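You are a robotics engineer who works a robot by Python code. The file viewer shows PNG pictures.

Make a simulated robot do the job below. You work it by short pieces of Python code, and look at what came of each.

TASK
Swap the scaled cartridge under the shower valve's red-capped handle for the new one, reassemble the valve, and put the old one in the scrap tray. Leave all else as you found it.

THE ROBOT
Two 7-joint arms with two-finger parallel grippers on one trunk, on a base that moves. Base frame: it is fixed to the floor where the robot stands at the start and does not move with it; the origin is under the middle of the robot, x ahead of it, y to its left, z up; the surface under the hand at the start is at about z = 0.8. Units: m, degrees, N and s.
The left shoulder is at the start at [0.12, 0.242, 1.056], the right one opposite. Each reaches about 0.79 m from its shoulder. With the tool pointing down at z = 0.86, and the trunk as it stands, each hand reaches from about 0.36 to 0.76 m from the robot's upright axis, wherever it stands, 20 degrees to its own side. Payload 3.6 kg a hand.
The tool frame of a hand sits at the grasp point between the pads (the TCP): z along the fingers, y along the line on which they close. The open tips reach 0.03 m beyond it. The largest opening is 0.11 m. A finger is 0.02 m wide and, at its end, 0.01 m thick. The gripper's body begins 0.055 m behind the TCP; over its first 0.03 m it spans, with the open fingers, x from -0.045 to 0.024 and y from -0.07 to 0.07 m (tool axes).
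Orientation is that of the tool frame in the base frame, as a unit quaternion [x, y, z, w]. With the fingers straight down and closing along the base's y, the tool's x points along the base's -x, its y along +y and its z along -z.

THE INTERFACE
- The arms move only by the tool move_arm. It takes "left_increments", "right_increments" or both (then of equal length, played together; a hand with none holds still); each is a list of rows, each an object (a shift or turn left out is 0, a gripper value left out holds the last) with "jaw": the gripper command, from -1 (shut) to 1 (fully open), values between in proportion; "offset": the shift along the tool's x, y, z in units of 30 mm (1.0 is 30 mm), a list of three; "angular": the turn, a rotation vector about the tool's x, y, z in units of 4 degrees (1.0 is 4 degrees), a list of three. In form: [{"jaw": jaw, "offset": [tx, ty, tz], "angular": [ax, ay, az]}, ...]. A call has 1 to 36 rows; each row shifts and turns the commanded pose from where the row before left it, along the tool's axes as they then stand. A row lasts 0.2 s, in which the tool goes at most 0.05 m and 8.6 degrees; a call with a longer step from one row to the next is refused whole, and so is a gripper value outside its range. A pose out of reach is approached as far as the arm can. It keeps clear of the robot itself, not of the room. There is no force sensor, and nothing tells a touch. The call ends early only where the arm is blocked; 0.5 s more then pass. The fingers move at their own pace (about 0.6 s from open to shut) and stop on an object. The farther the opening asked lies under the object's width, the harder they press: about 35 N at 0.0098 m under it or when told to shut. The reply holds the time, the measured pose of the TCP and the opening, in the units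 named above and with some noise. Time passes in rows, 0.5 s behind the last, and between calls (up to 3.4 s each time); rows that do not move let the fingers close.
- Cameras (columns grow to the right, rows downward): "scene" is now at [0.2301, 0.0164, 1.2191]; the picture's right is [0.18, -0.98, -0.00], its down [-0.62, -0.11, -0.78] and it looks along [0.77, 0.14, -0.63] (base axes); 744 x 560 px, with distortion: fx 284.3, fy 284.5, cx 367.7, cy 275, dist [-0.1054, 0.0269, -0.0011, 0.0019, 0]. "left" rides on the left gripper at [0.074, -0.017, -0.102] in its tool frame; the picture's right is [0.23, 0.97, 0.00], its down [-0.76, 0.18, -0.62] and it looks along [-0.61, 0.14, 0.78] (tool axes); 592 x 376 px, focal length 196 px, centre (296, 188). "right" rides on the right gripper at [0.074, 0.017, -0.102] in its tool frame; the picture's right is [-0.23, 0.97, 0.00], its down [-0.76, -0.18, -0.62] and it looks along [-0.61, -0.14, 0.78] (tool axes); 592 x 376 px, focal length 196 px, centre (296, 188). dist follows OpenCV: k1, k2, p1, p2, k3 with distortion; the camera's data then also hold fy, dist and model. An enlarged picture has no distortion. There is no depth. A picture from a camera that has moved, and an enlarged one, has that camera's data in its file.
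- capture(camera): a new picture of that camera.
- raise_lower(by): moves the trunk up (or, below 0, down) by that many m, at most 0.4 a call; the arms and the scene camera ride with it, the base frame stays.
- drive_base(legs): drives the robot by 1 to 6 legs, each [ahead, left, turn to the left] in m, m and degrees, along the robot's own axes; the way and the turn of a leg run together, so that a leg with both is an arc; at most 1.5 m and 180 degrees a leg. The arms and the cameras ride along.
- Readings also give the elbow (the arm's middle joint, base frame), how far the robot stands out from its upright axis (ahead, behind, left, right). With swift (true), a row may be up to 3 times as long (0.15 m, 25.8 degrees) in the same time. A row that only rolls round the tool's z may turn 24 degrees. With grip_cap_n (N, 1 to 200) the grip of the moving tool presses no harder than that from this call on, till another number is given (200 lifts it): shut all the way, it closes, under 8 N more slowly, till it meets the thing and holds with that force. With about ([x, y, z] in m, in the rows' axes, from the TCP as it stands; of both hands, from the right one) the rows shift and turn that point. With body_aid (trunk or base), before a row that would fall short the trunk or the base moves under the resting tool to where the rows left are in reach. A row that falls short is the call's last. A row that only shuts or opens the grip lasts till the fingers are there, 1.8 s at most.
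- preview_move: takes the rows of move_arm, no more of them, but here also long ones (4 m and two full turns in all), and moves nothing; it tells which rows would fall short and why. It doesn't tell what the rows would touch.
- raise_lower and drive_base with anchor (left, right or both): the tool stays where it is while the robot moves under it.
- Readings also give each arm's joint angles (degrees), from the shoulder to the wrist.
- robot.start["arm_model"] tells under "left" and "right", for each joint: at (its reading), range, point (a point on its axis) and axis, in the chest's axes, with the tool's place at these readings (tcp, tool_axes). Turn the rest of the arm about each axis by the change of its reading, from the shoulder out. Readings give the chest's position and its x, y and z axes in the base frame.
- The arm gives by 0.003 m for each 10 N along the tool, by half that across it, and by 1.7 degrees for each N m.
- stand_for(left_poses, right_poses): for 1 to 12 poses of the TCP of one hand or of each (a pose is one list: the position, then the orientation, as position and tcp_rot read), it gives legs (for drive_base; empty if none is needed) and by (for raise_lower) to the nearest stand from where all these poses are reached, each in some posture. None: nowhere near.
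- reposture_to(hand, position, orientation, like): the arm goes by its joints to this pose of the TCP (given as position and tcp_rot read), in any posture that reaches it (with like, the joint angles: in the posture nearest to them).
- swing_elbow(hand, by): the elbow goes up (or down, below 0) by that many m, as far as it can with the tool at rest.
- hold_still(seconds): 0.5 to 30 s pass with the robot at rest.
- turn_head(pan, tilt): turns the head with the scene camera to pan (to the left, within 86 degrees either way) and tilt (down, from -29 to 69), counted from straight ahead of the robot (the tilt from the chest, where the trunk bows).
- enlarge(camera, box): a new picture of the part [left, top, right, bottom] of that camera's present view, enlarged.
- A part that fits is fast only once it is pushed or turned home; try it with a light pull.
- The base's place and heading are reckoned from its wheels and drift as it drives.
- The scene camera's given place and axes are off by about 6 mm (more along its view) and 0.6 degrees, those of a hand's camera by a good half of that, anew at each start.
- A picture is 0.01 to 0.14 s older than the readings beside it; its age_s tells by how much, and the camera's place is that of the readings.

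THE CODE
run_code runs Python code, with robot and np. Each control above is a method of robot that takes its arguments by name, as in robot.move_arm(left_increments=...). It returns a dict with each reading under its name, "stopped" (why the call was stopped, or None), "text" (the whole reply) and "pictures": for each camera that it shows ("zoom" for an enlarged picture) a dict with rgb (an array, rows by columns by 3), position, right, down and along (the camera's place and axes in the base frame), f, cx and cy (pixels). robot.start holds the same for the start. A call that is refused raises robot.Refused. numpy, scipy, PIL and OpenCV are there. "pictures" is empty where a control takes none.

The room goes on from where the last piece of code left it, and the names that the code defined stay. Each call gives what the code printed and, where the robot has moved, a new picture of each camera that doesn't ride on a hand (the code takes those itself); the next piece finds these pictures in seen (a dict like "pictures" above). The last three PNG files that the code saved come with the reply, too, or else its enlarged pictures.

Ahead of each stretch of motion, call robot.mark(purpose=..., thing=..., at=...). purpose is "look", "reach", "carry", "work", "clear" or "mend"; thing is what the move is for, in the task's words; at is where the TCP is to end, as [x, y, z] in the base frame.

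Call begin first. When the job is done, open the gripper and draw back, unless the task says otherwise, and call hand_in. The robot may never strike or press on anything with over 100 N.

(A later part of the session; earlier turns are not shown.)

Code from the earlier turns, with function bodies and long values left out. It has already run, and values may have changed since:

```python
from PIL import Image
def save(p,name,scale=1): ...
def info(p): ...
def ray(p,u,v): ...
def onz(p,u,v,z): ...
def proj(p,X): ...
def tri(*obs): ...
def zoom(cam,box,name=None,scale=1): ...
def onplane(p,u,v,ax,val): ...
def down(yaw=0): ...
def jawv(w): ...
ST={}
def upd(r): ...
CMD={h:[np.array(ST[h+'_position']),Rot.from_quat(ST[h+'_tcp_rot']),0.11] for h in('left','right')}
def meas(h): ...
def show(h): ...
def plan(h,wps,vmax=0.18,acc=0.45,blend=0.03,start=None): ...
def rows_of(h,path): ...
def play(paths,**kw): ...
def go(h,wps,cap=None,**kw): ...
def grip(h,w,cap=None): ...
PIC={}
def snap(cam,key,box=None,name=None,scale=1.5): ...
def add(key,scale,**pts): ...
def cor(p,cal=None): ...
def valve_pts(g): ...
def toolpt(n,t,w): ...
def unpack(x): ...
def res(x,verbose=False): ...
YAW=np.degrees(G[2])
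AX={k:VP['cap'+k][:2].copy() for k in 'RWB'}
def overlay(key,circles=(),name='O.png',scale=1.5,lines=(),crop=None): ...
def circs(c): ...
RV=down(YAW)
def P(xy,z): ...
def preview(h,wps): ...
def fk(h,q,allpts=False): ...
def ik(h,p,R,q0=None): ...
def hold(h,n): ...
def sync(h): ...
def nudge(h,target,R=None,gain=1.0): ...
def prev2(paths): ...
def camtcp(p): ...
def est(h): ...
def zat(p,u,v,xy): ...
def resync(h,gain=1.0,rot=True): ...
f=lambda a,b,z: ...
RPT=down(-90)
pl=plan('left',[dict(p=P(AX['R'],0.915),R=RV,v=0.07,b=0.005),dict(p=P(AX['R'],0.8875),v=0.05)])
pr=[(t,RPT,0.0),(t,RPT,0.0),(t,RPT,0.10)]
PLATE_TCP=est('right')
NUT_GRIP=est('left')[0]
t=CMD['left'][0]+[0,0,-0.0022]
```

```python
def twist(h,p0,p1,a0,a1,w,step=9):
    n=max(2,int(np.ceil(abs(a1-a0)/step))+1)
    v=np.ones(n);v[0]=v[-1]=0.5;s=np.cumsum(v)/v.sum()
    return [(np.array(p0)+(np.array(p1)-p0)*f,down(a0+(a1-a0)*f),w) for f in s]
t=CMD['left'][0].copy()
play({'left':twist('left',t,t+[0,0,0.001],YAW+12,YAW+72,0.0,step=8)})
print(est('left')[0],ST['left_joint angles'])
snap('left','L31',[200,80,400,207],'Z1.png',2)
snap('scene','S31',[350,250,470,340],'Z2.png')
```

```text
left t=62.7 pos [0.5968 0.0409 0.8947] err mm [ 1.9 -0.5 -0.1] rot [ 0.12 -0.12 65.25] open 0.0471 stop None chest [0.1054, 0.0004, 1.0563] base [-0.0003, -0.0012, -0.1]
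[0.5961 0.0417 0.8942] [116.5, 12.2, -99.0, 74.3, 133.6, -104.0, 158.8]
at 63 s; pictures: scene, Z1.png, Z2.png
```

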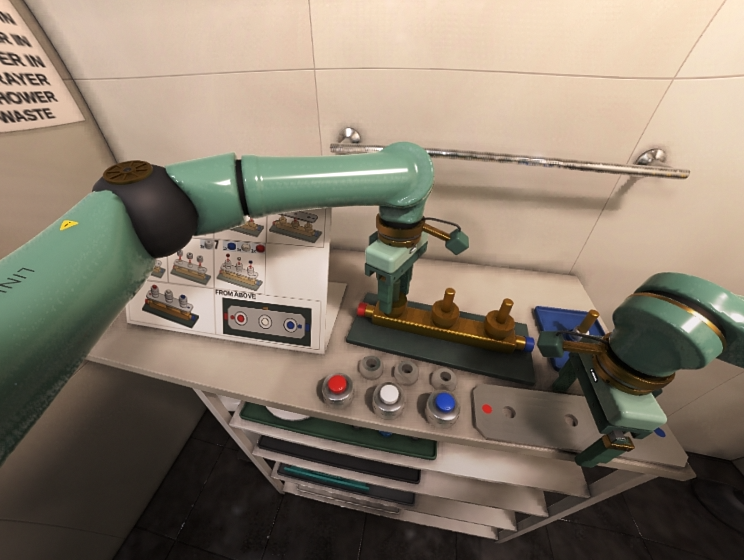

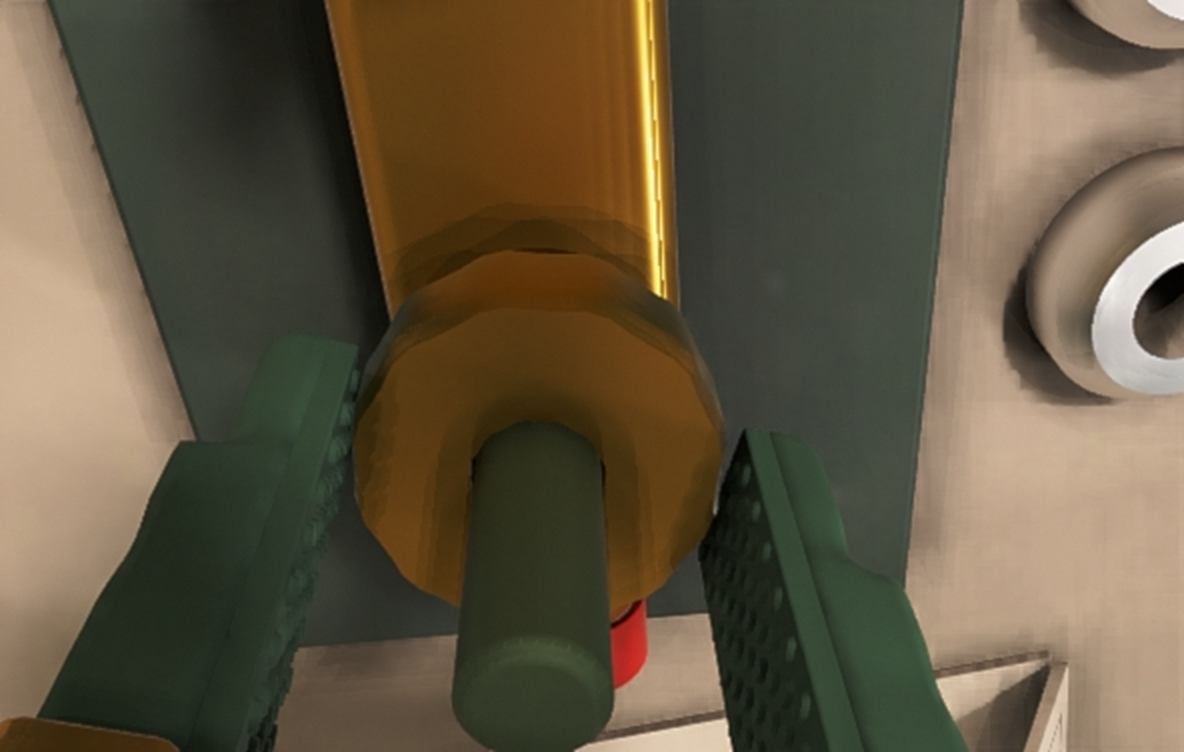

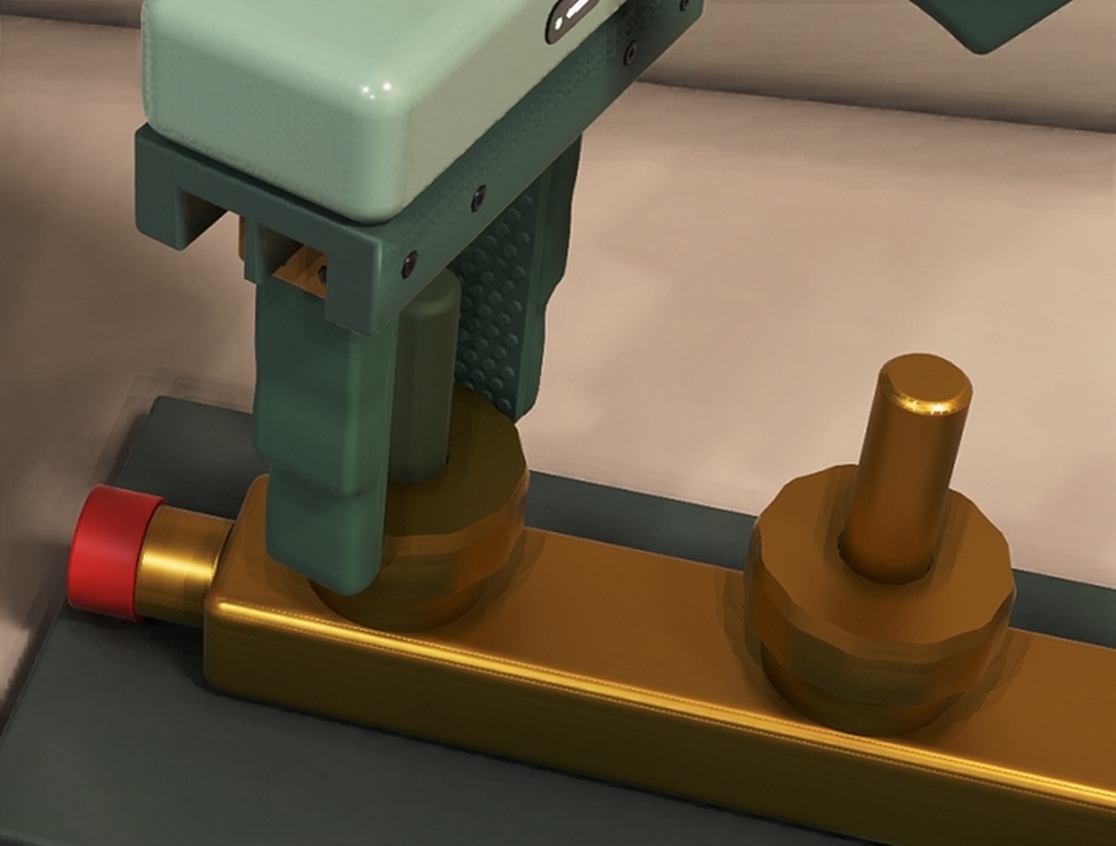

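```python
def crops(keys,box,name,scale=4,gain=1.6):
    ims=[Image.fromarray(np.clip(PIC[k]['rgb'].astype(float)*gain,0,255).astype(np.uint8)).crop(box) for k in keys]
    W,H=ims[0].size;o=Image.new('RGB',(int(W*scale)*len(ims),int(H*scale)))
    for i,im in enumerate(ims): o.paste(im.resize((int(W*scale),int(H*scale)),Image.BICUBIC),(i*int(W*scale),0))
    o.save(name)
crops(['S27','S29','S30','S31'],(250,230,370,430),'Z0.png',3.2,2.0)
for k in ['S27','S29','S30','S31']: print(PIC[k]['position'])
crops(['L29','L30','L31'],(165,110,375,376),'Z1.png',2.4,1.6)
```

```text
[0.2331 0.016  1.2138]
[0.2341 0.0163 1.2135]
[0.2335 0.0164 1.2137]
[0.2336 0.0164 1.2136]
at 63 s; pictures: Z0.png, Z1.png
```

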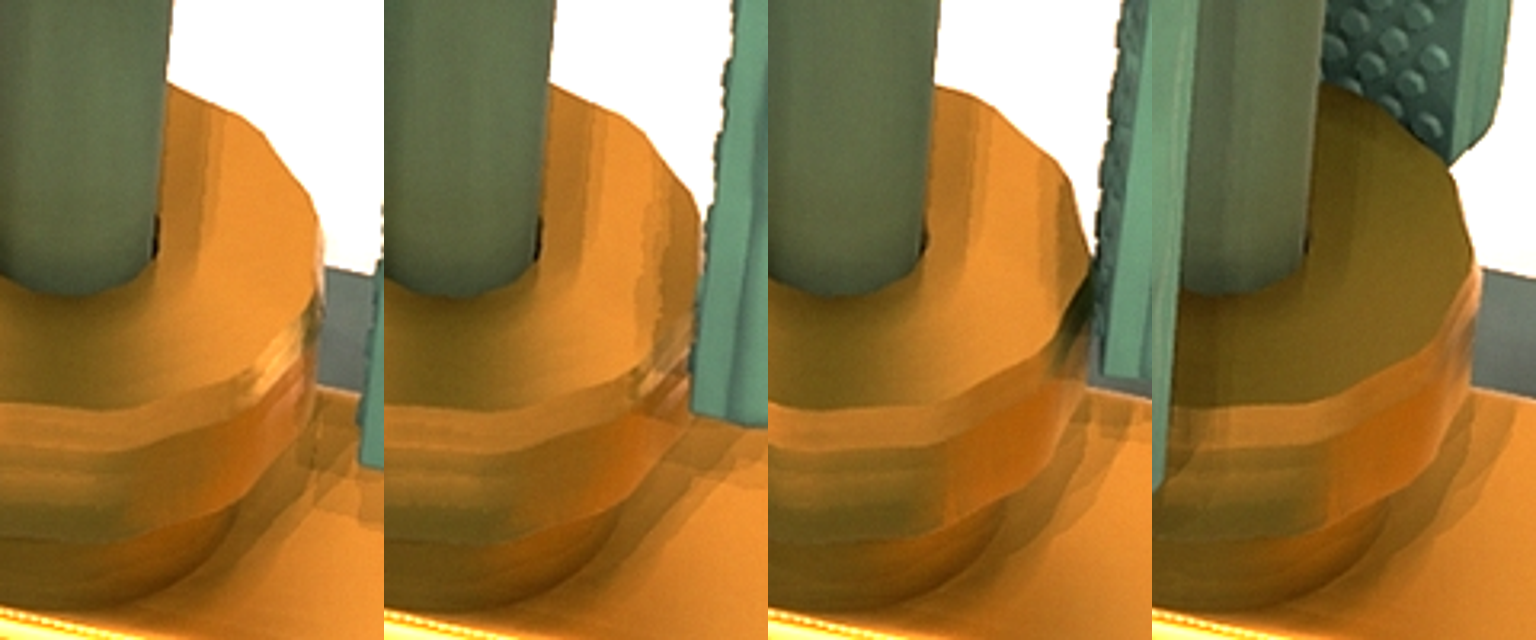

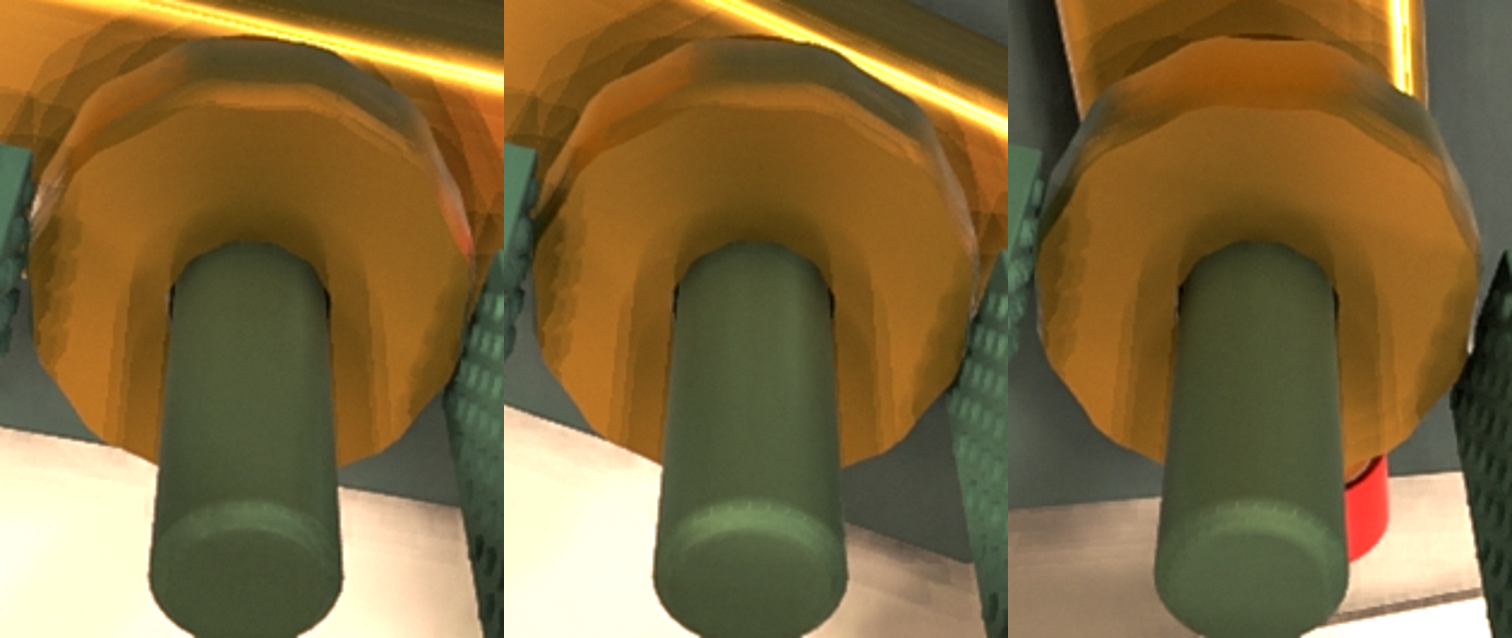

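```python
def plane(p,a,b):
    o,d1=ray(p,*a);_,d2=ray(p,*b);n=np.cross(d1,d2);return o,n/np.linalg.norm(n)
o,n=plane(cor(PIC['L1c']),(99/2,128/2),(215/2,752/2))
for uv in [(1180,955),(1203,520),(1225,98)]:
    c,d=ray(cor(PIC['sh1']),uv[0]/1.8,uv[1]/1.8);print(c+d*np.dot(o-c,n)/np.dot(d,n))
p=snap('scene','S32',[370,190,490,280],'Z0.png')
print(info({k:v for k,v in p.items()}))
```

```text
[0.5036 0.1479 0.8075]
[0.5849 0.1517 0.9432]
[0.6575 0.1553 1.0639]
{'position': [0.2336, 0.0164, 1.2136], 'right': [0.181, -0.9835, -0.0002], 'down': [-0.6158, -0.1132, -0.7797], 'along': [0.7668, 0.1413, -0.6261], 'f': 1718.1, 'cx': -13.9, 'cy': 529.8, 'age_s': 0.102, 'cam': 'scene'}
at 63 s; pictures: Z0.png
```

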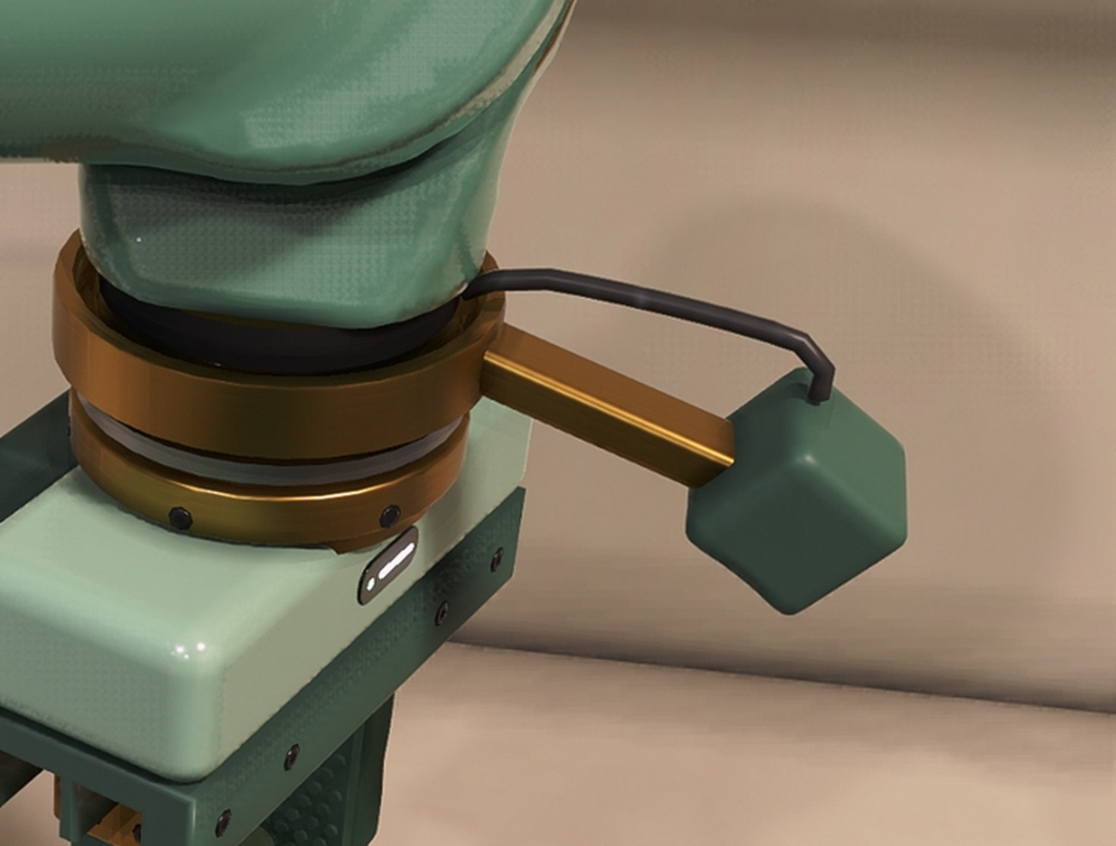

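```python
p=cor(PIC['S32']);tp,Rt=est('left');cp=cor(PIC['L31'])['position']
print(proj(p,cp)*1.5)
dirn=cp[:2]-tp[:2];dirn/=np.linalg.norm(dirn);nn=np.array([-dirn[1],dirn[0],0])
for uv in [(906,460),(906,535),(790,613),(800,368),(834,372)]:
    c,d=ray(p,uv[0]/1.5,uv[1]/1.5)
    for off in (-0.012,0,0.012):
        X=c+d*(np.dot(tp-c,nn)+off)/np.dot(d,nn);print(uv,off,round(np.linalg.norm(X[:2]-tp[:2]),4),round(X[2]-tp[2],4),end=' | ')
    print()
```

```text
[719.1401 553.3152]
(906, 460) -0.012 0.098 0.1301 | (906, 460) 0 0.0969 0.1235 | (906, 460) 0.012 0.0972 0.1168 | 
(906, 535) -0.012 0.1005 0.1184 | (906, 535) 0 0.0995 0.1113 | (906, 535) 0.012 0.0999 0.1041 | 
(790, 613) -0.012 0.0876 0.1012 | (790, 613) 0 0.086 0.0934 | (790, 613) 0.012 0.086 0.0857 | 
(800, 368) -0.012 0.0814 0.1409 | (800, 368) 0 0.0795 0.1346 | (800, 368) 0.012 0.0794 0.1283 | 
(834, 372) -0.012 0.0859 0.1413 | (834, 372) 0 0.0842 0.135 | (834, 372) 0.012 0.0843 0.1287 |
at 63 s; pictures: none, as the robot has not moved
```

```python
t=CMD['left'][0].copy();Rn=CMD['left'][1]
play({'left':[(t+[0,0,0.0015],Rn,0.0),(t+[0,0,0.003],Rn,0.0)]})
print(est('left')[0])
snap('left','L33',[200,80,400,207])
snap('scene','S33',[350,250,470,340])
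crops(['S27','S31','S33'],(250,230,370,430),'Z0.png',3.2,2.0)
crops(['L30','L31','L33'],(165,110,375,376),'Z1.png',2.4,1.6)
```

```text
left t=63.5 pos [0.5958 0.042  0.8946] err mm [ 0.9  0.6 -3.2] rot [ 0.12  0.   65.25] open 0.0473 stop None chest [0.1058, 0.0004, 1.0562] base [-0.0003, -0.0012, -0.1]
[0.5956 0.0423 0.8952]
at 63 s; pictures: scene, Z0.png, Z1.png
```

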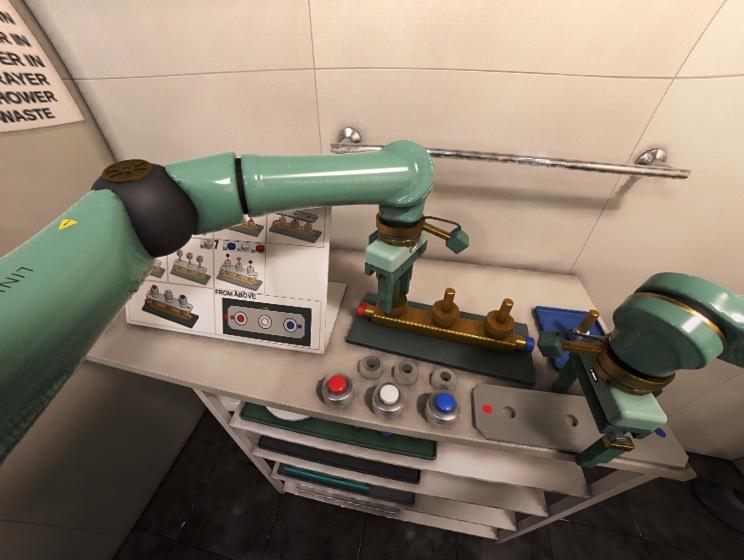

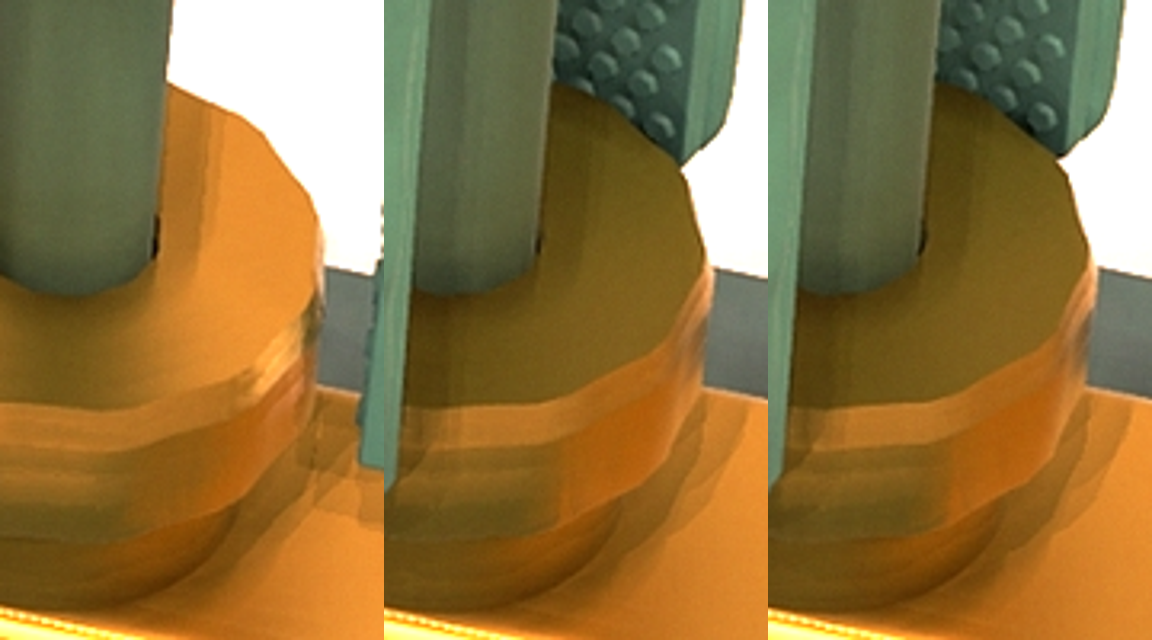

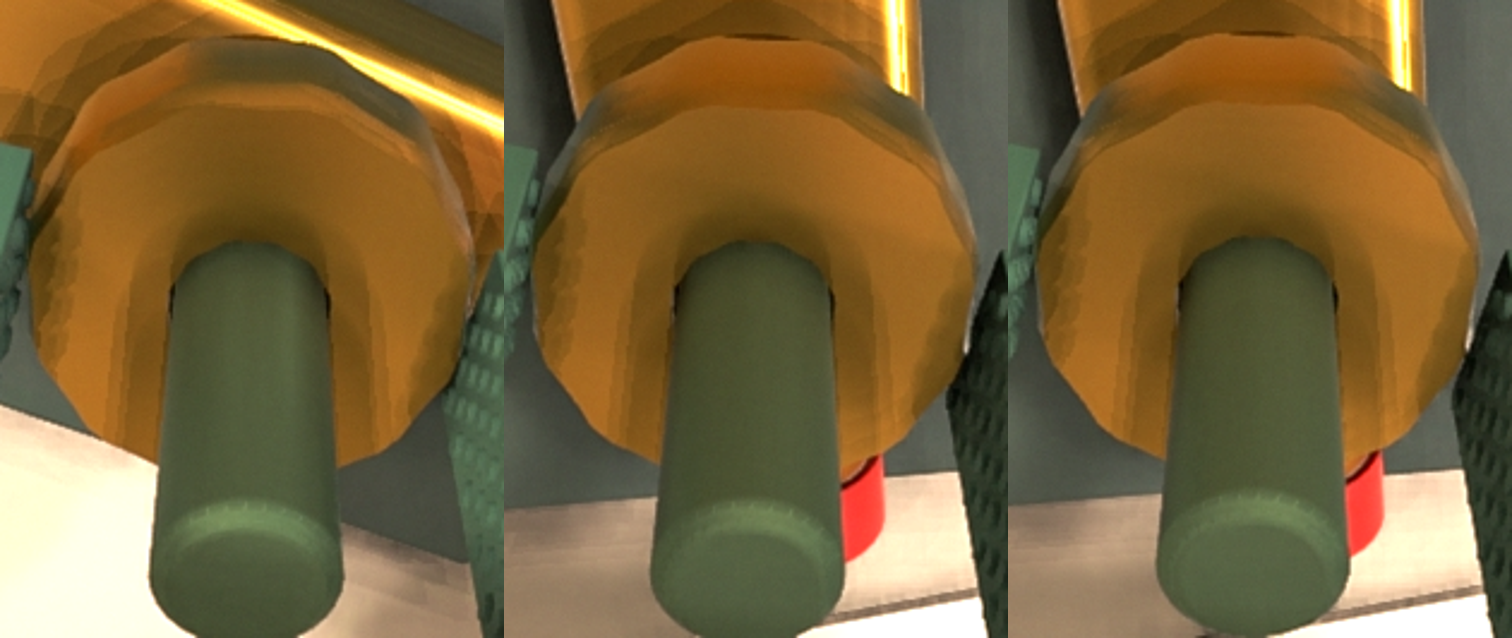

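```python
t=CMD['left'][0].copy();a=YAW+72
t2=np.array([t[0],t[1],0.8865])
path=[(t+[0,0,-0.003],down(a),0.06)]*2+twist('left',t+[0,0,-0.003],t2,a,a-240,0.06,step=20)
play({'left':path})
print(est('left')[0],ST['left_joint angles'])
snap('left','L34',[200,80,400,207],'Z1.png',2)
snap('scene','S34',[350,250,470,340],'Z2.png')
```

```text
left t=66.8 pos [0.5961 0.0412 0.8883] err mm [ 1.2 -0.2  1.8] rot [   0.     0.  -174.5] open 0.0603 stop None chest [0.1049, -0.0006, 1.0577] base [-0.0003, -0.0012, -0.1]
[0.595  0.0412 0.8883] [92.5, 8.2, -61.6, 74.3, 124.3, -143.0, -59.8]
at 67 s; pictures: scene, Z1.png, Z2.png
```

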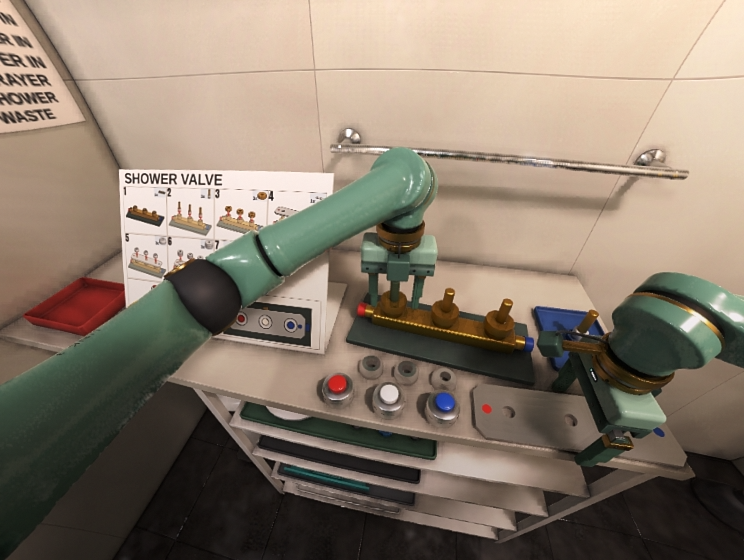

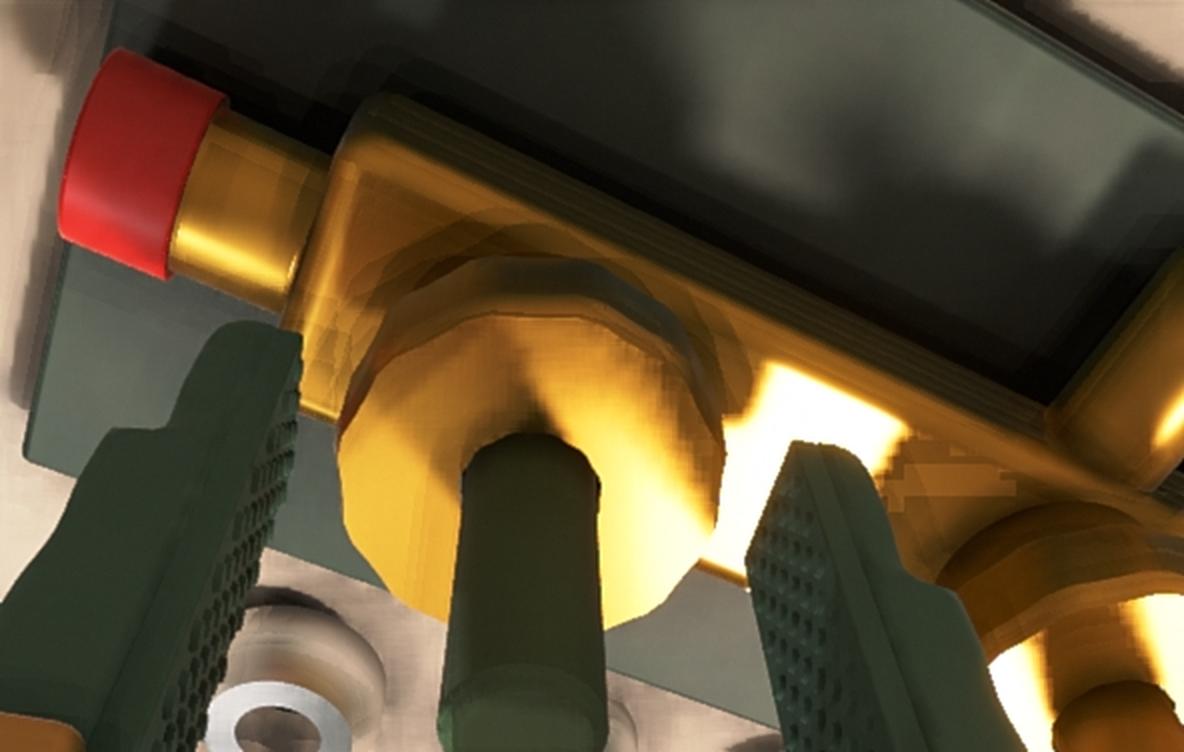

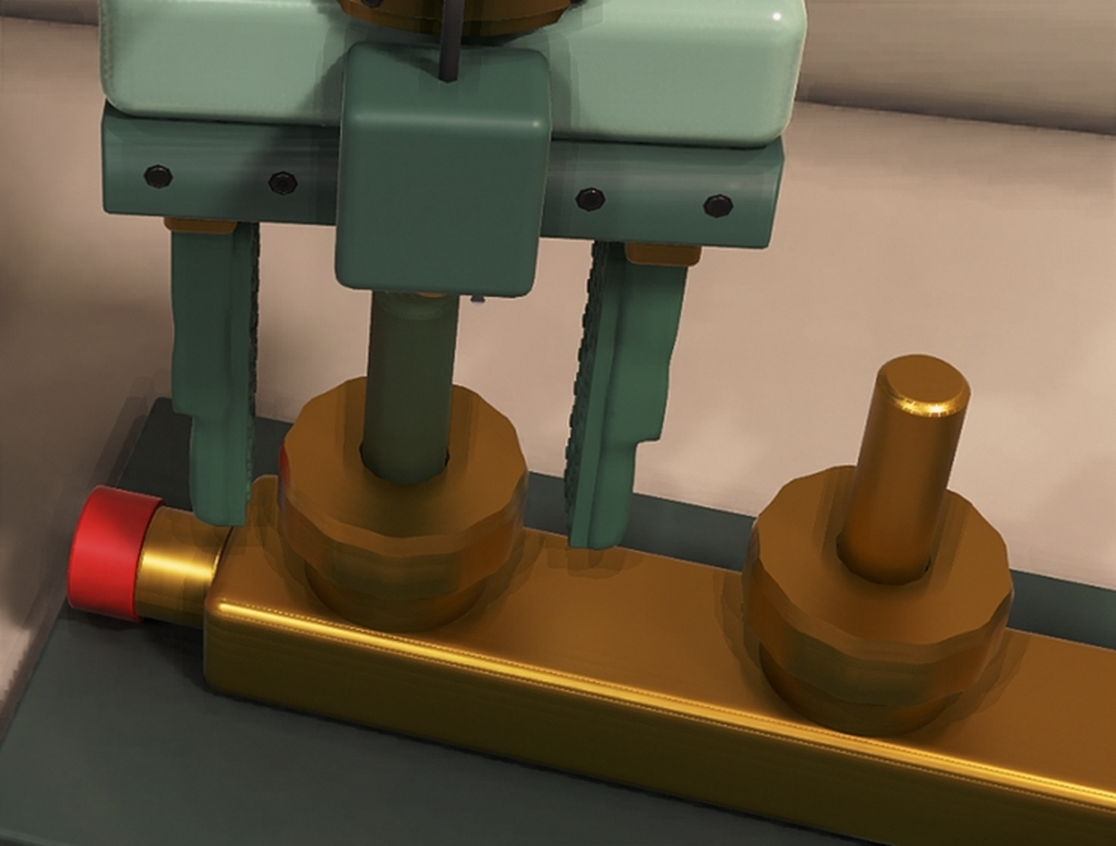

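```python
a=YAW+72-240
t=CMD['left'][0]+[0.0005,0.0008,-0.0012]
play({'left':[(t,down(a),0.06),(t,down(a),0.0)]},grip_cap_n=30)
print(est('left')[0]);snap('left','L35',[200,80,400,207]);snap('scene','S35',[350,250,470,340])
play({'left':twist('left',t+[0,0,0.001],t+[0,-0.0004,0.003],a,a+120,0.0,step=12)})
print(est('left')[0],ST['left_joint angles'])
snap('left','L36',[200,80,400,207]);snap('scene','S36',[350,250,470,340],'Z2.png')
crops(['S27','S35','S36'],(180,160,370,430),'Z0.png',2.4,2.0)
crops(['L28','L35','L36'],(165,110,375,376),'Z1.png',2.4,1.6)
```

```text
left t=67.7 pos [0.5961 0.0424 0.8866] err mm [0.7 0.2 1.3] rot [   0.      0.   -174.38] open 0.0467 stop None chest [0.1048, -0.0005, 1.0577] base [-0.0003, -0.0012, -0.1]
[0.5956 0.0418 0.8872]
left t=70.4 pos [0.5965 0.0423 0.8871] err mm [ 1.1  0.5 -1.2] rot [ -0.12  -0.24 -54.41] open 0.0467 stop None chest [0.1051, 0.0002, 1.0569] base [-0.0003, -0.0012, -0.1]
[0.596  0.0416 0.8873] [107.9, 12.9, -86.8, 74.7, 127.8, -114.2, 45.1]
at 70 s; pictures: scene, Z2.png, Z0.png, Z1.png
```

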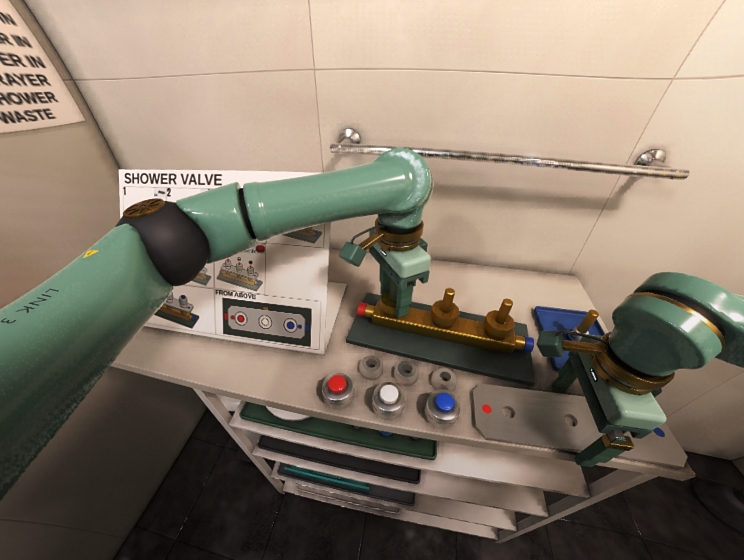

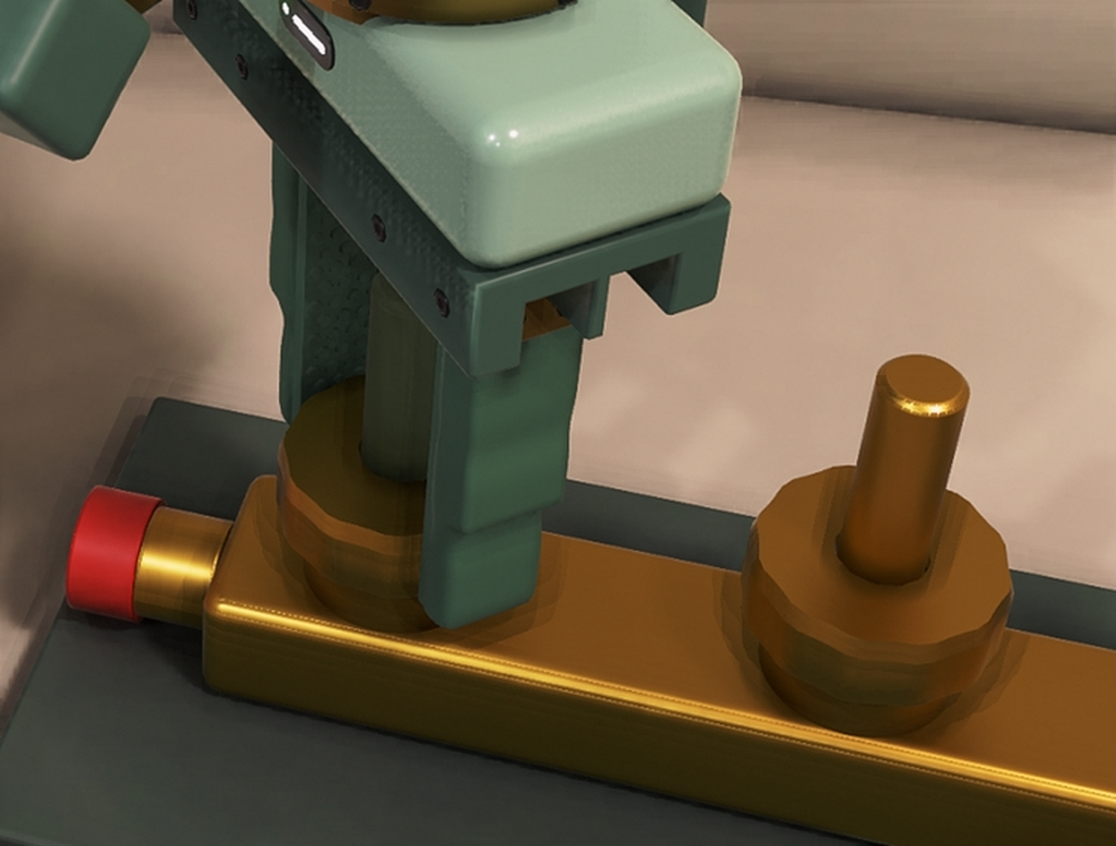

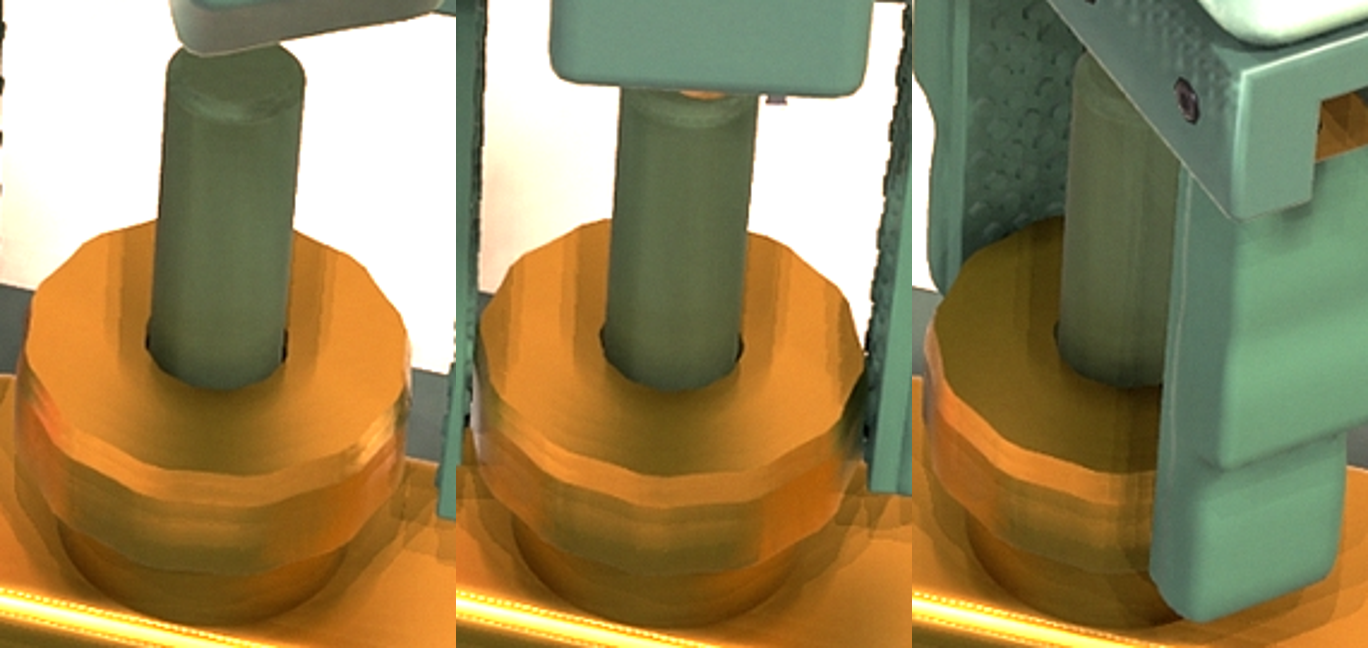

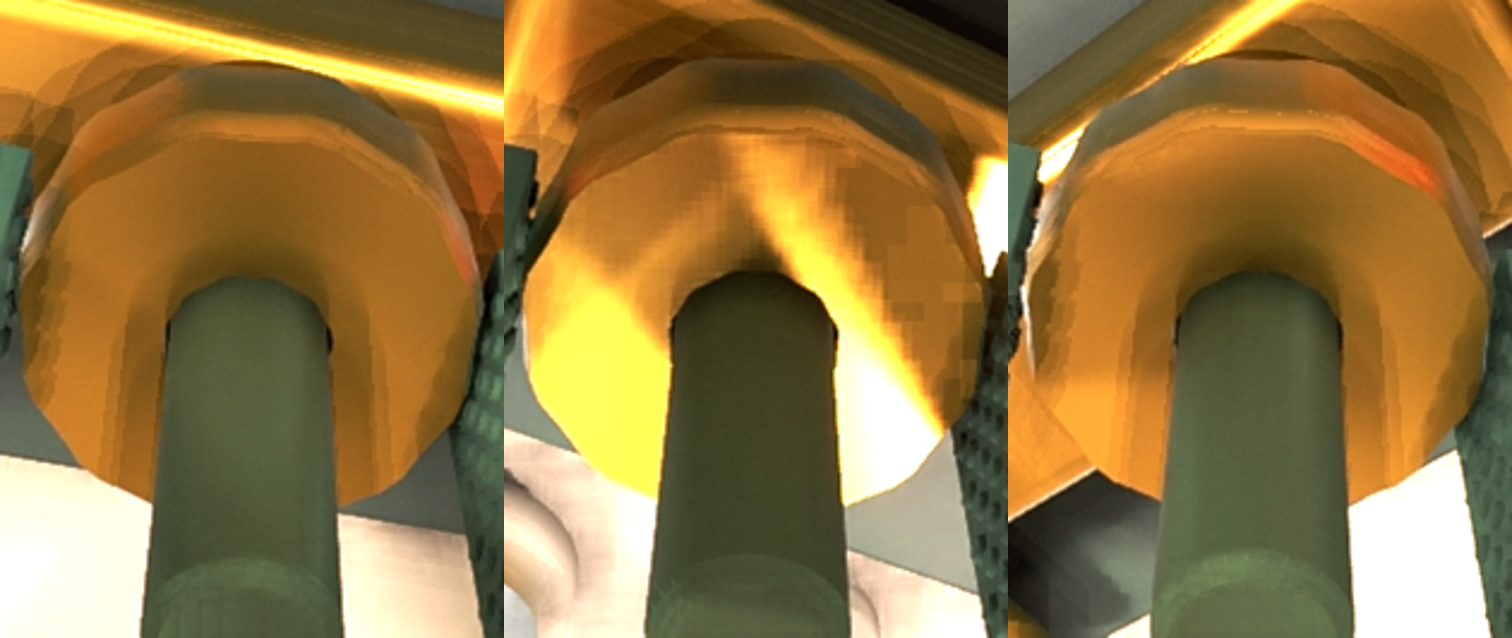

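```python
t=CMD['left'][0].copy();a=YAW+72-120
play({'left':twist('left',t,t+[0,0,0.001],a,a+120,0.0,step=12)})
print(est('left')[0],ST['left_joint angles'])
snap('left','L37',[200,80,400,207]);snap('scene','S37',[350,250,470,340],'Z2.png')
crops(['S27','S31','S37'],(180,160,370,430),'Z0.png',2.4,2.0)
crops(['L35','L36','L37'],(165,110,375,376),'Z1.png',2.4,1.6)
```

```text
left t=73.0 pos [0.5958 0.0442 0.8887] err mm [ 0.4  2.4 -0.6] rot [-0.24  0.12 65.76] open 0.0467 stop None chest [0.1049, 0.0002, 1.057] base [-0.0003, -0.0012, -0.1]
[0.5959 0.0433 0.8875] [123.0, 10.6, -111.0, 74.5, 138.4, -92.6, 152.0]
at 73 s; pictures: scene, Z2.png, Z0.png, Z1.png
```

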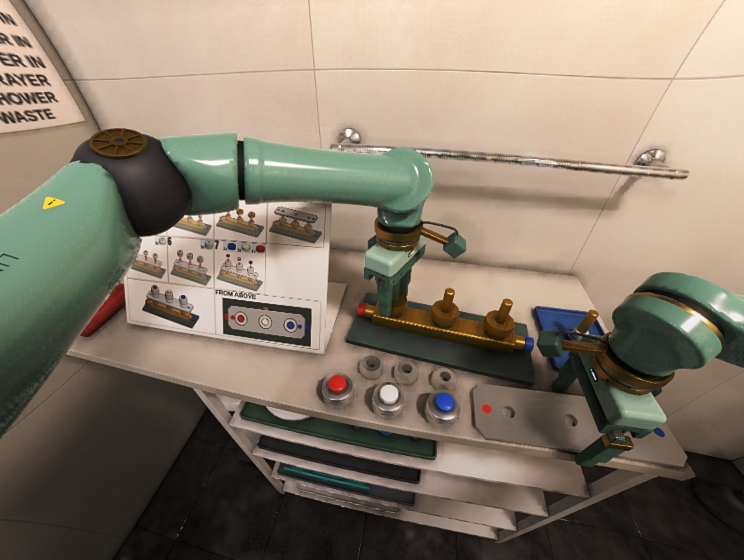

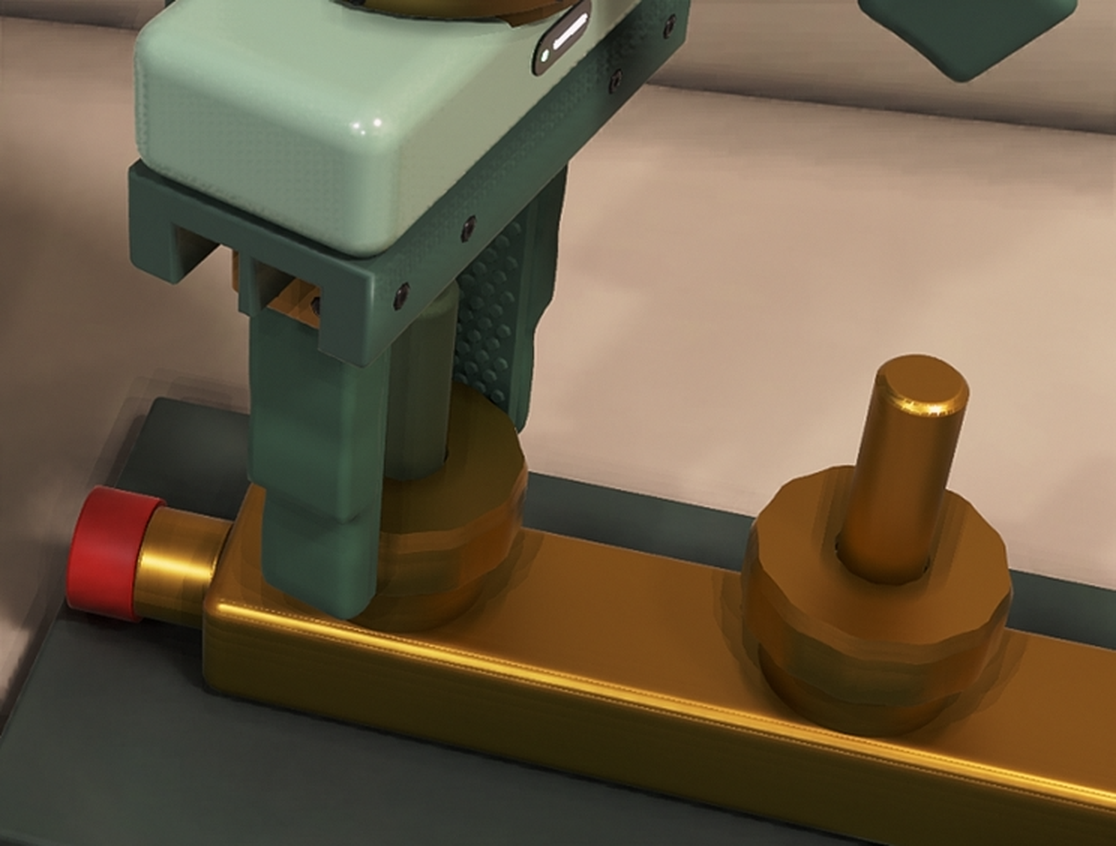

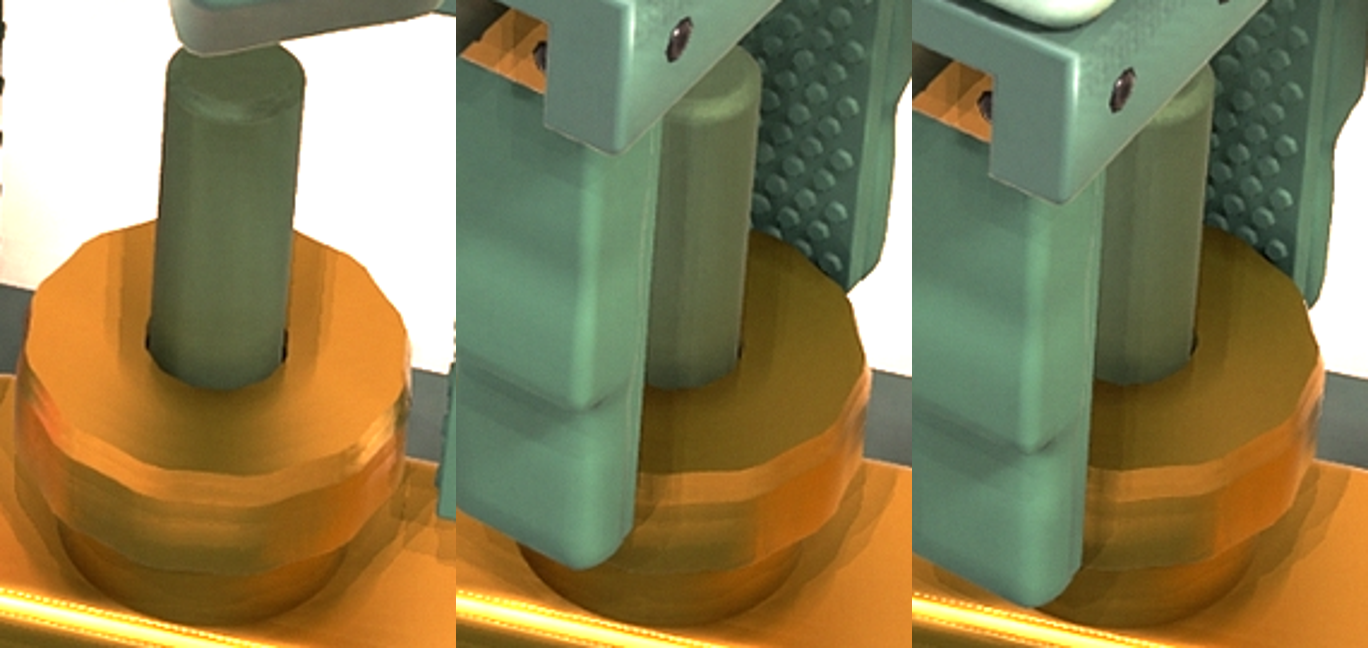

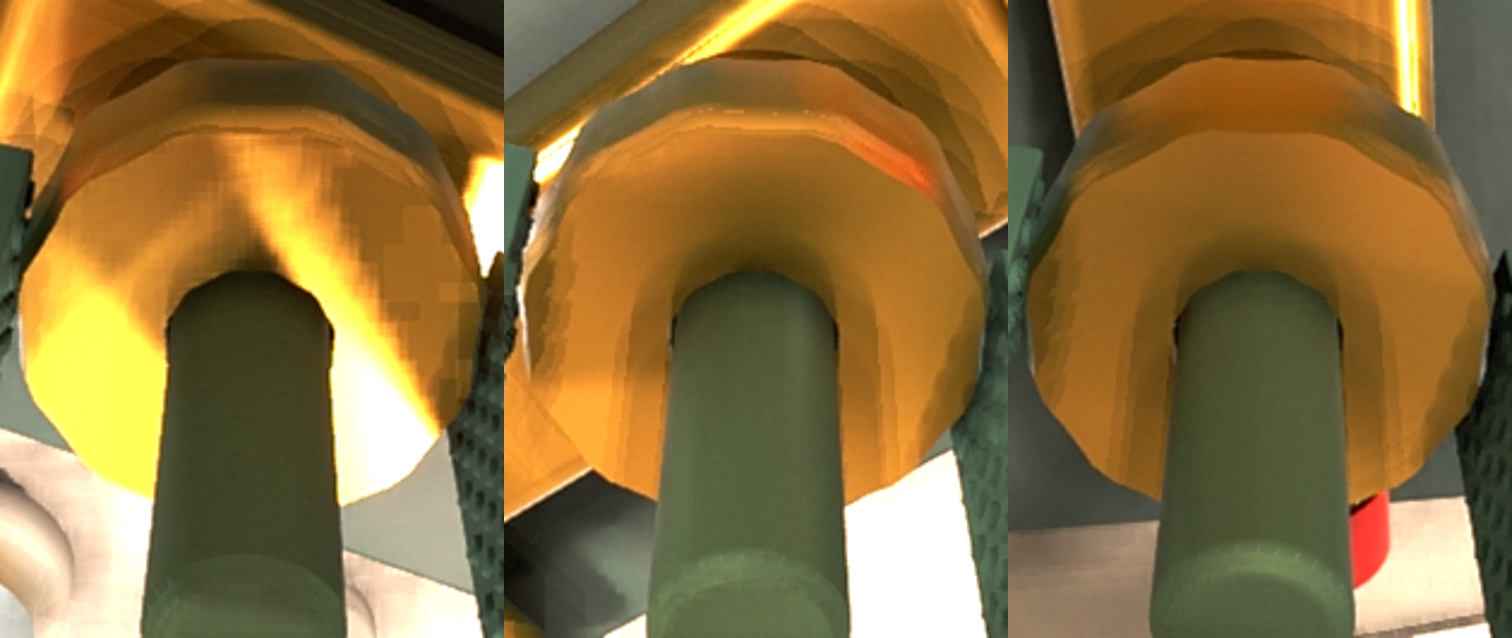

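```python
t=CMD['left'][0].copy();Rn=CMD['left'][1]
play({'left':[(t+[0,-0.0003,0.0012],Rn,0.0),(t+[0,-0.0005,0.0025],Rn,0.0)]})
print(est('left')[0])
snap('left','L38',[200,80,400,207]);snap('scene','S38',[350,250,470,340])
crops(['S27','S37','S38'],(180,160,370,430),'Z0.png',2.4,2.0)
crops(['L36','L37','L38'],(165,110,375,376),'Z1.png',2.4,1.6)
```

```text
left t=73.6 pos [0.5959 0.0442 0.8888] err mm [ 0.5  2.9 -3. ] rot [-0.24  0.24 65.66] open 0.0467 stop None chest [0.106, -0.0008, 1.0565] base [-0.0003, -0.0012, -0.1]
[0.596  0.0433 0.8877]
at 74 s; pictures: scene, Z0.png, Z1.png
```

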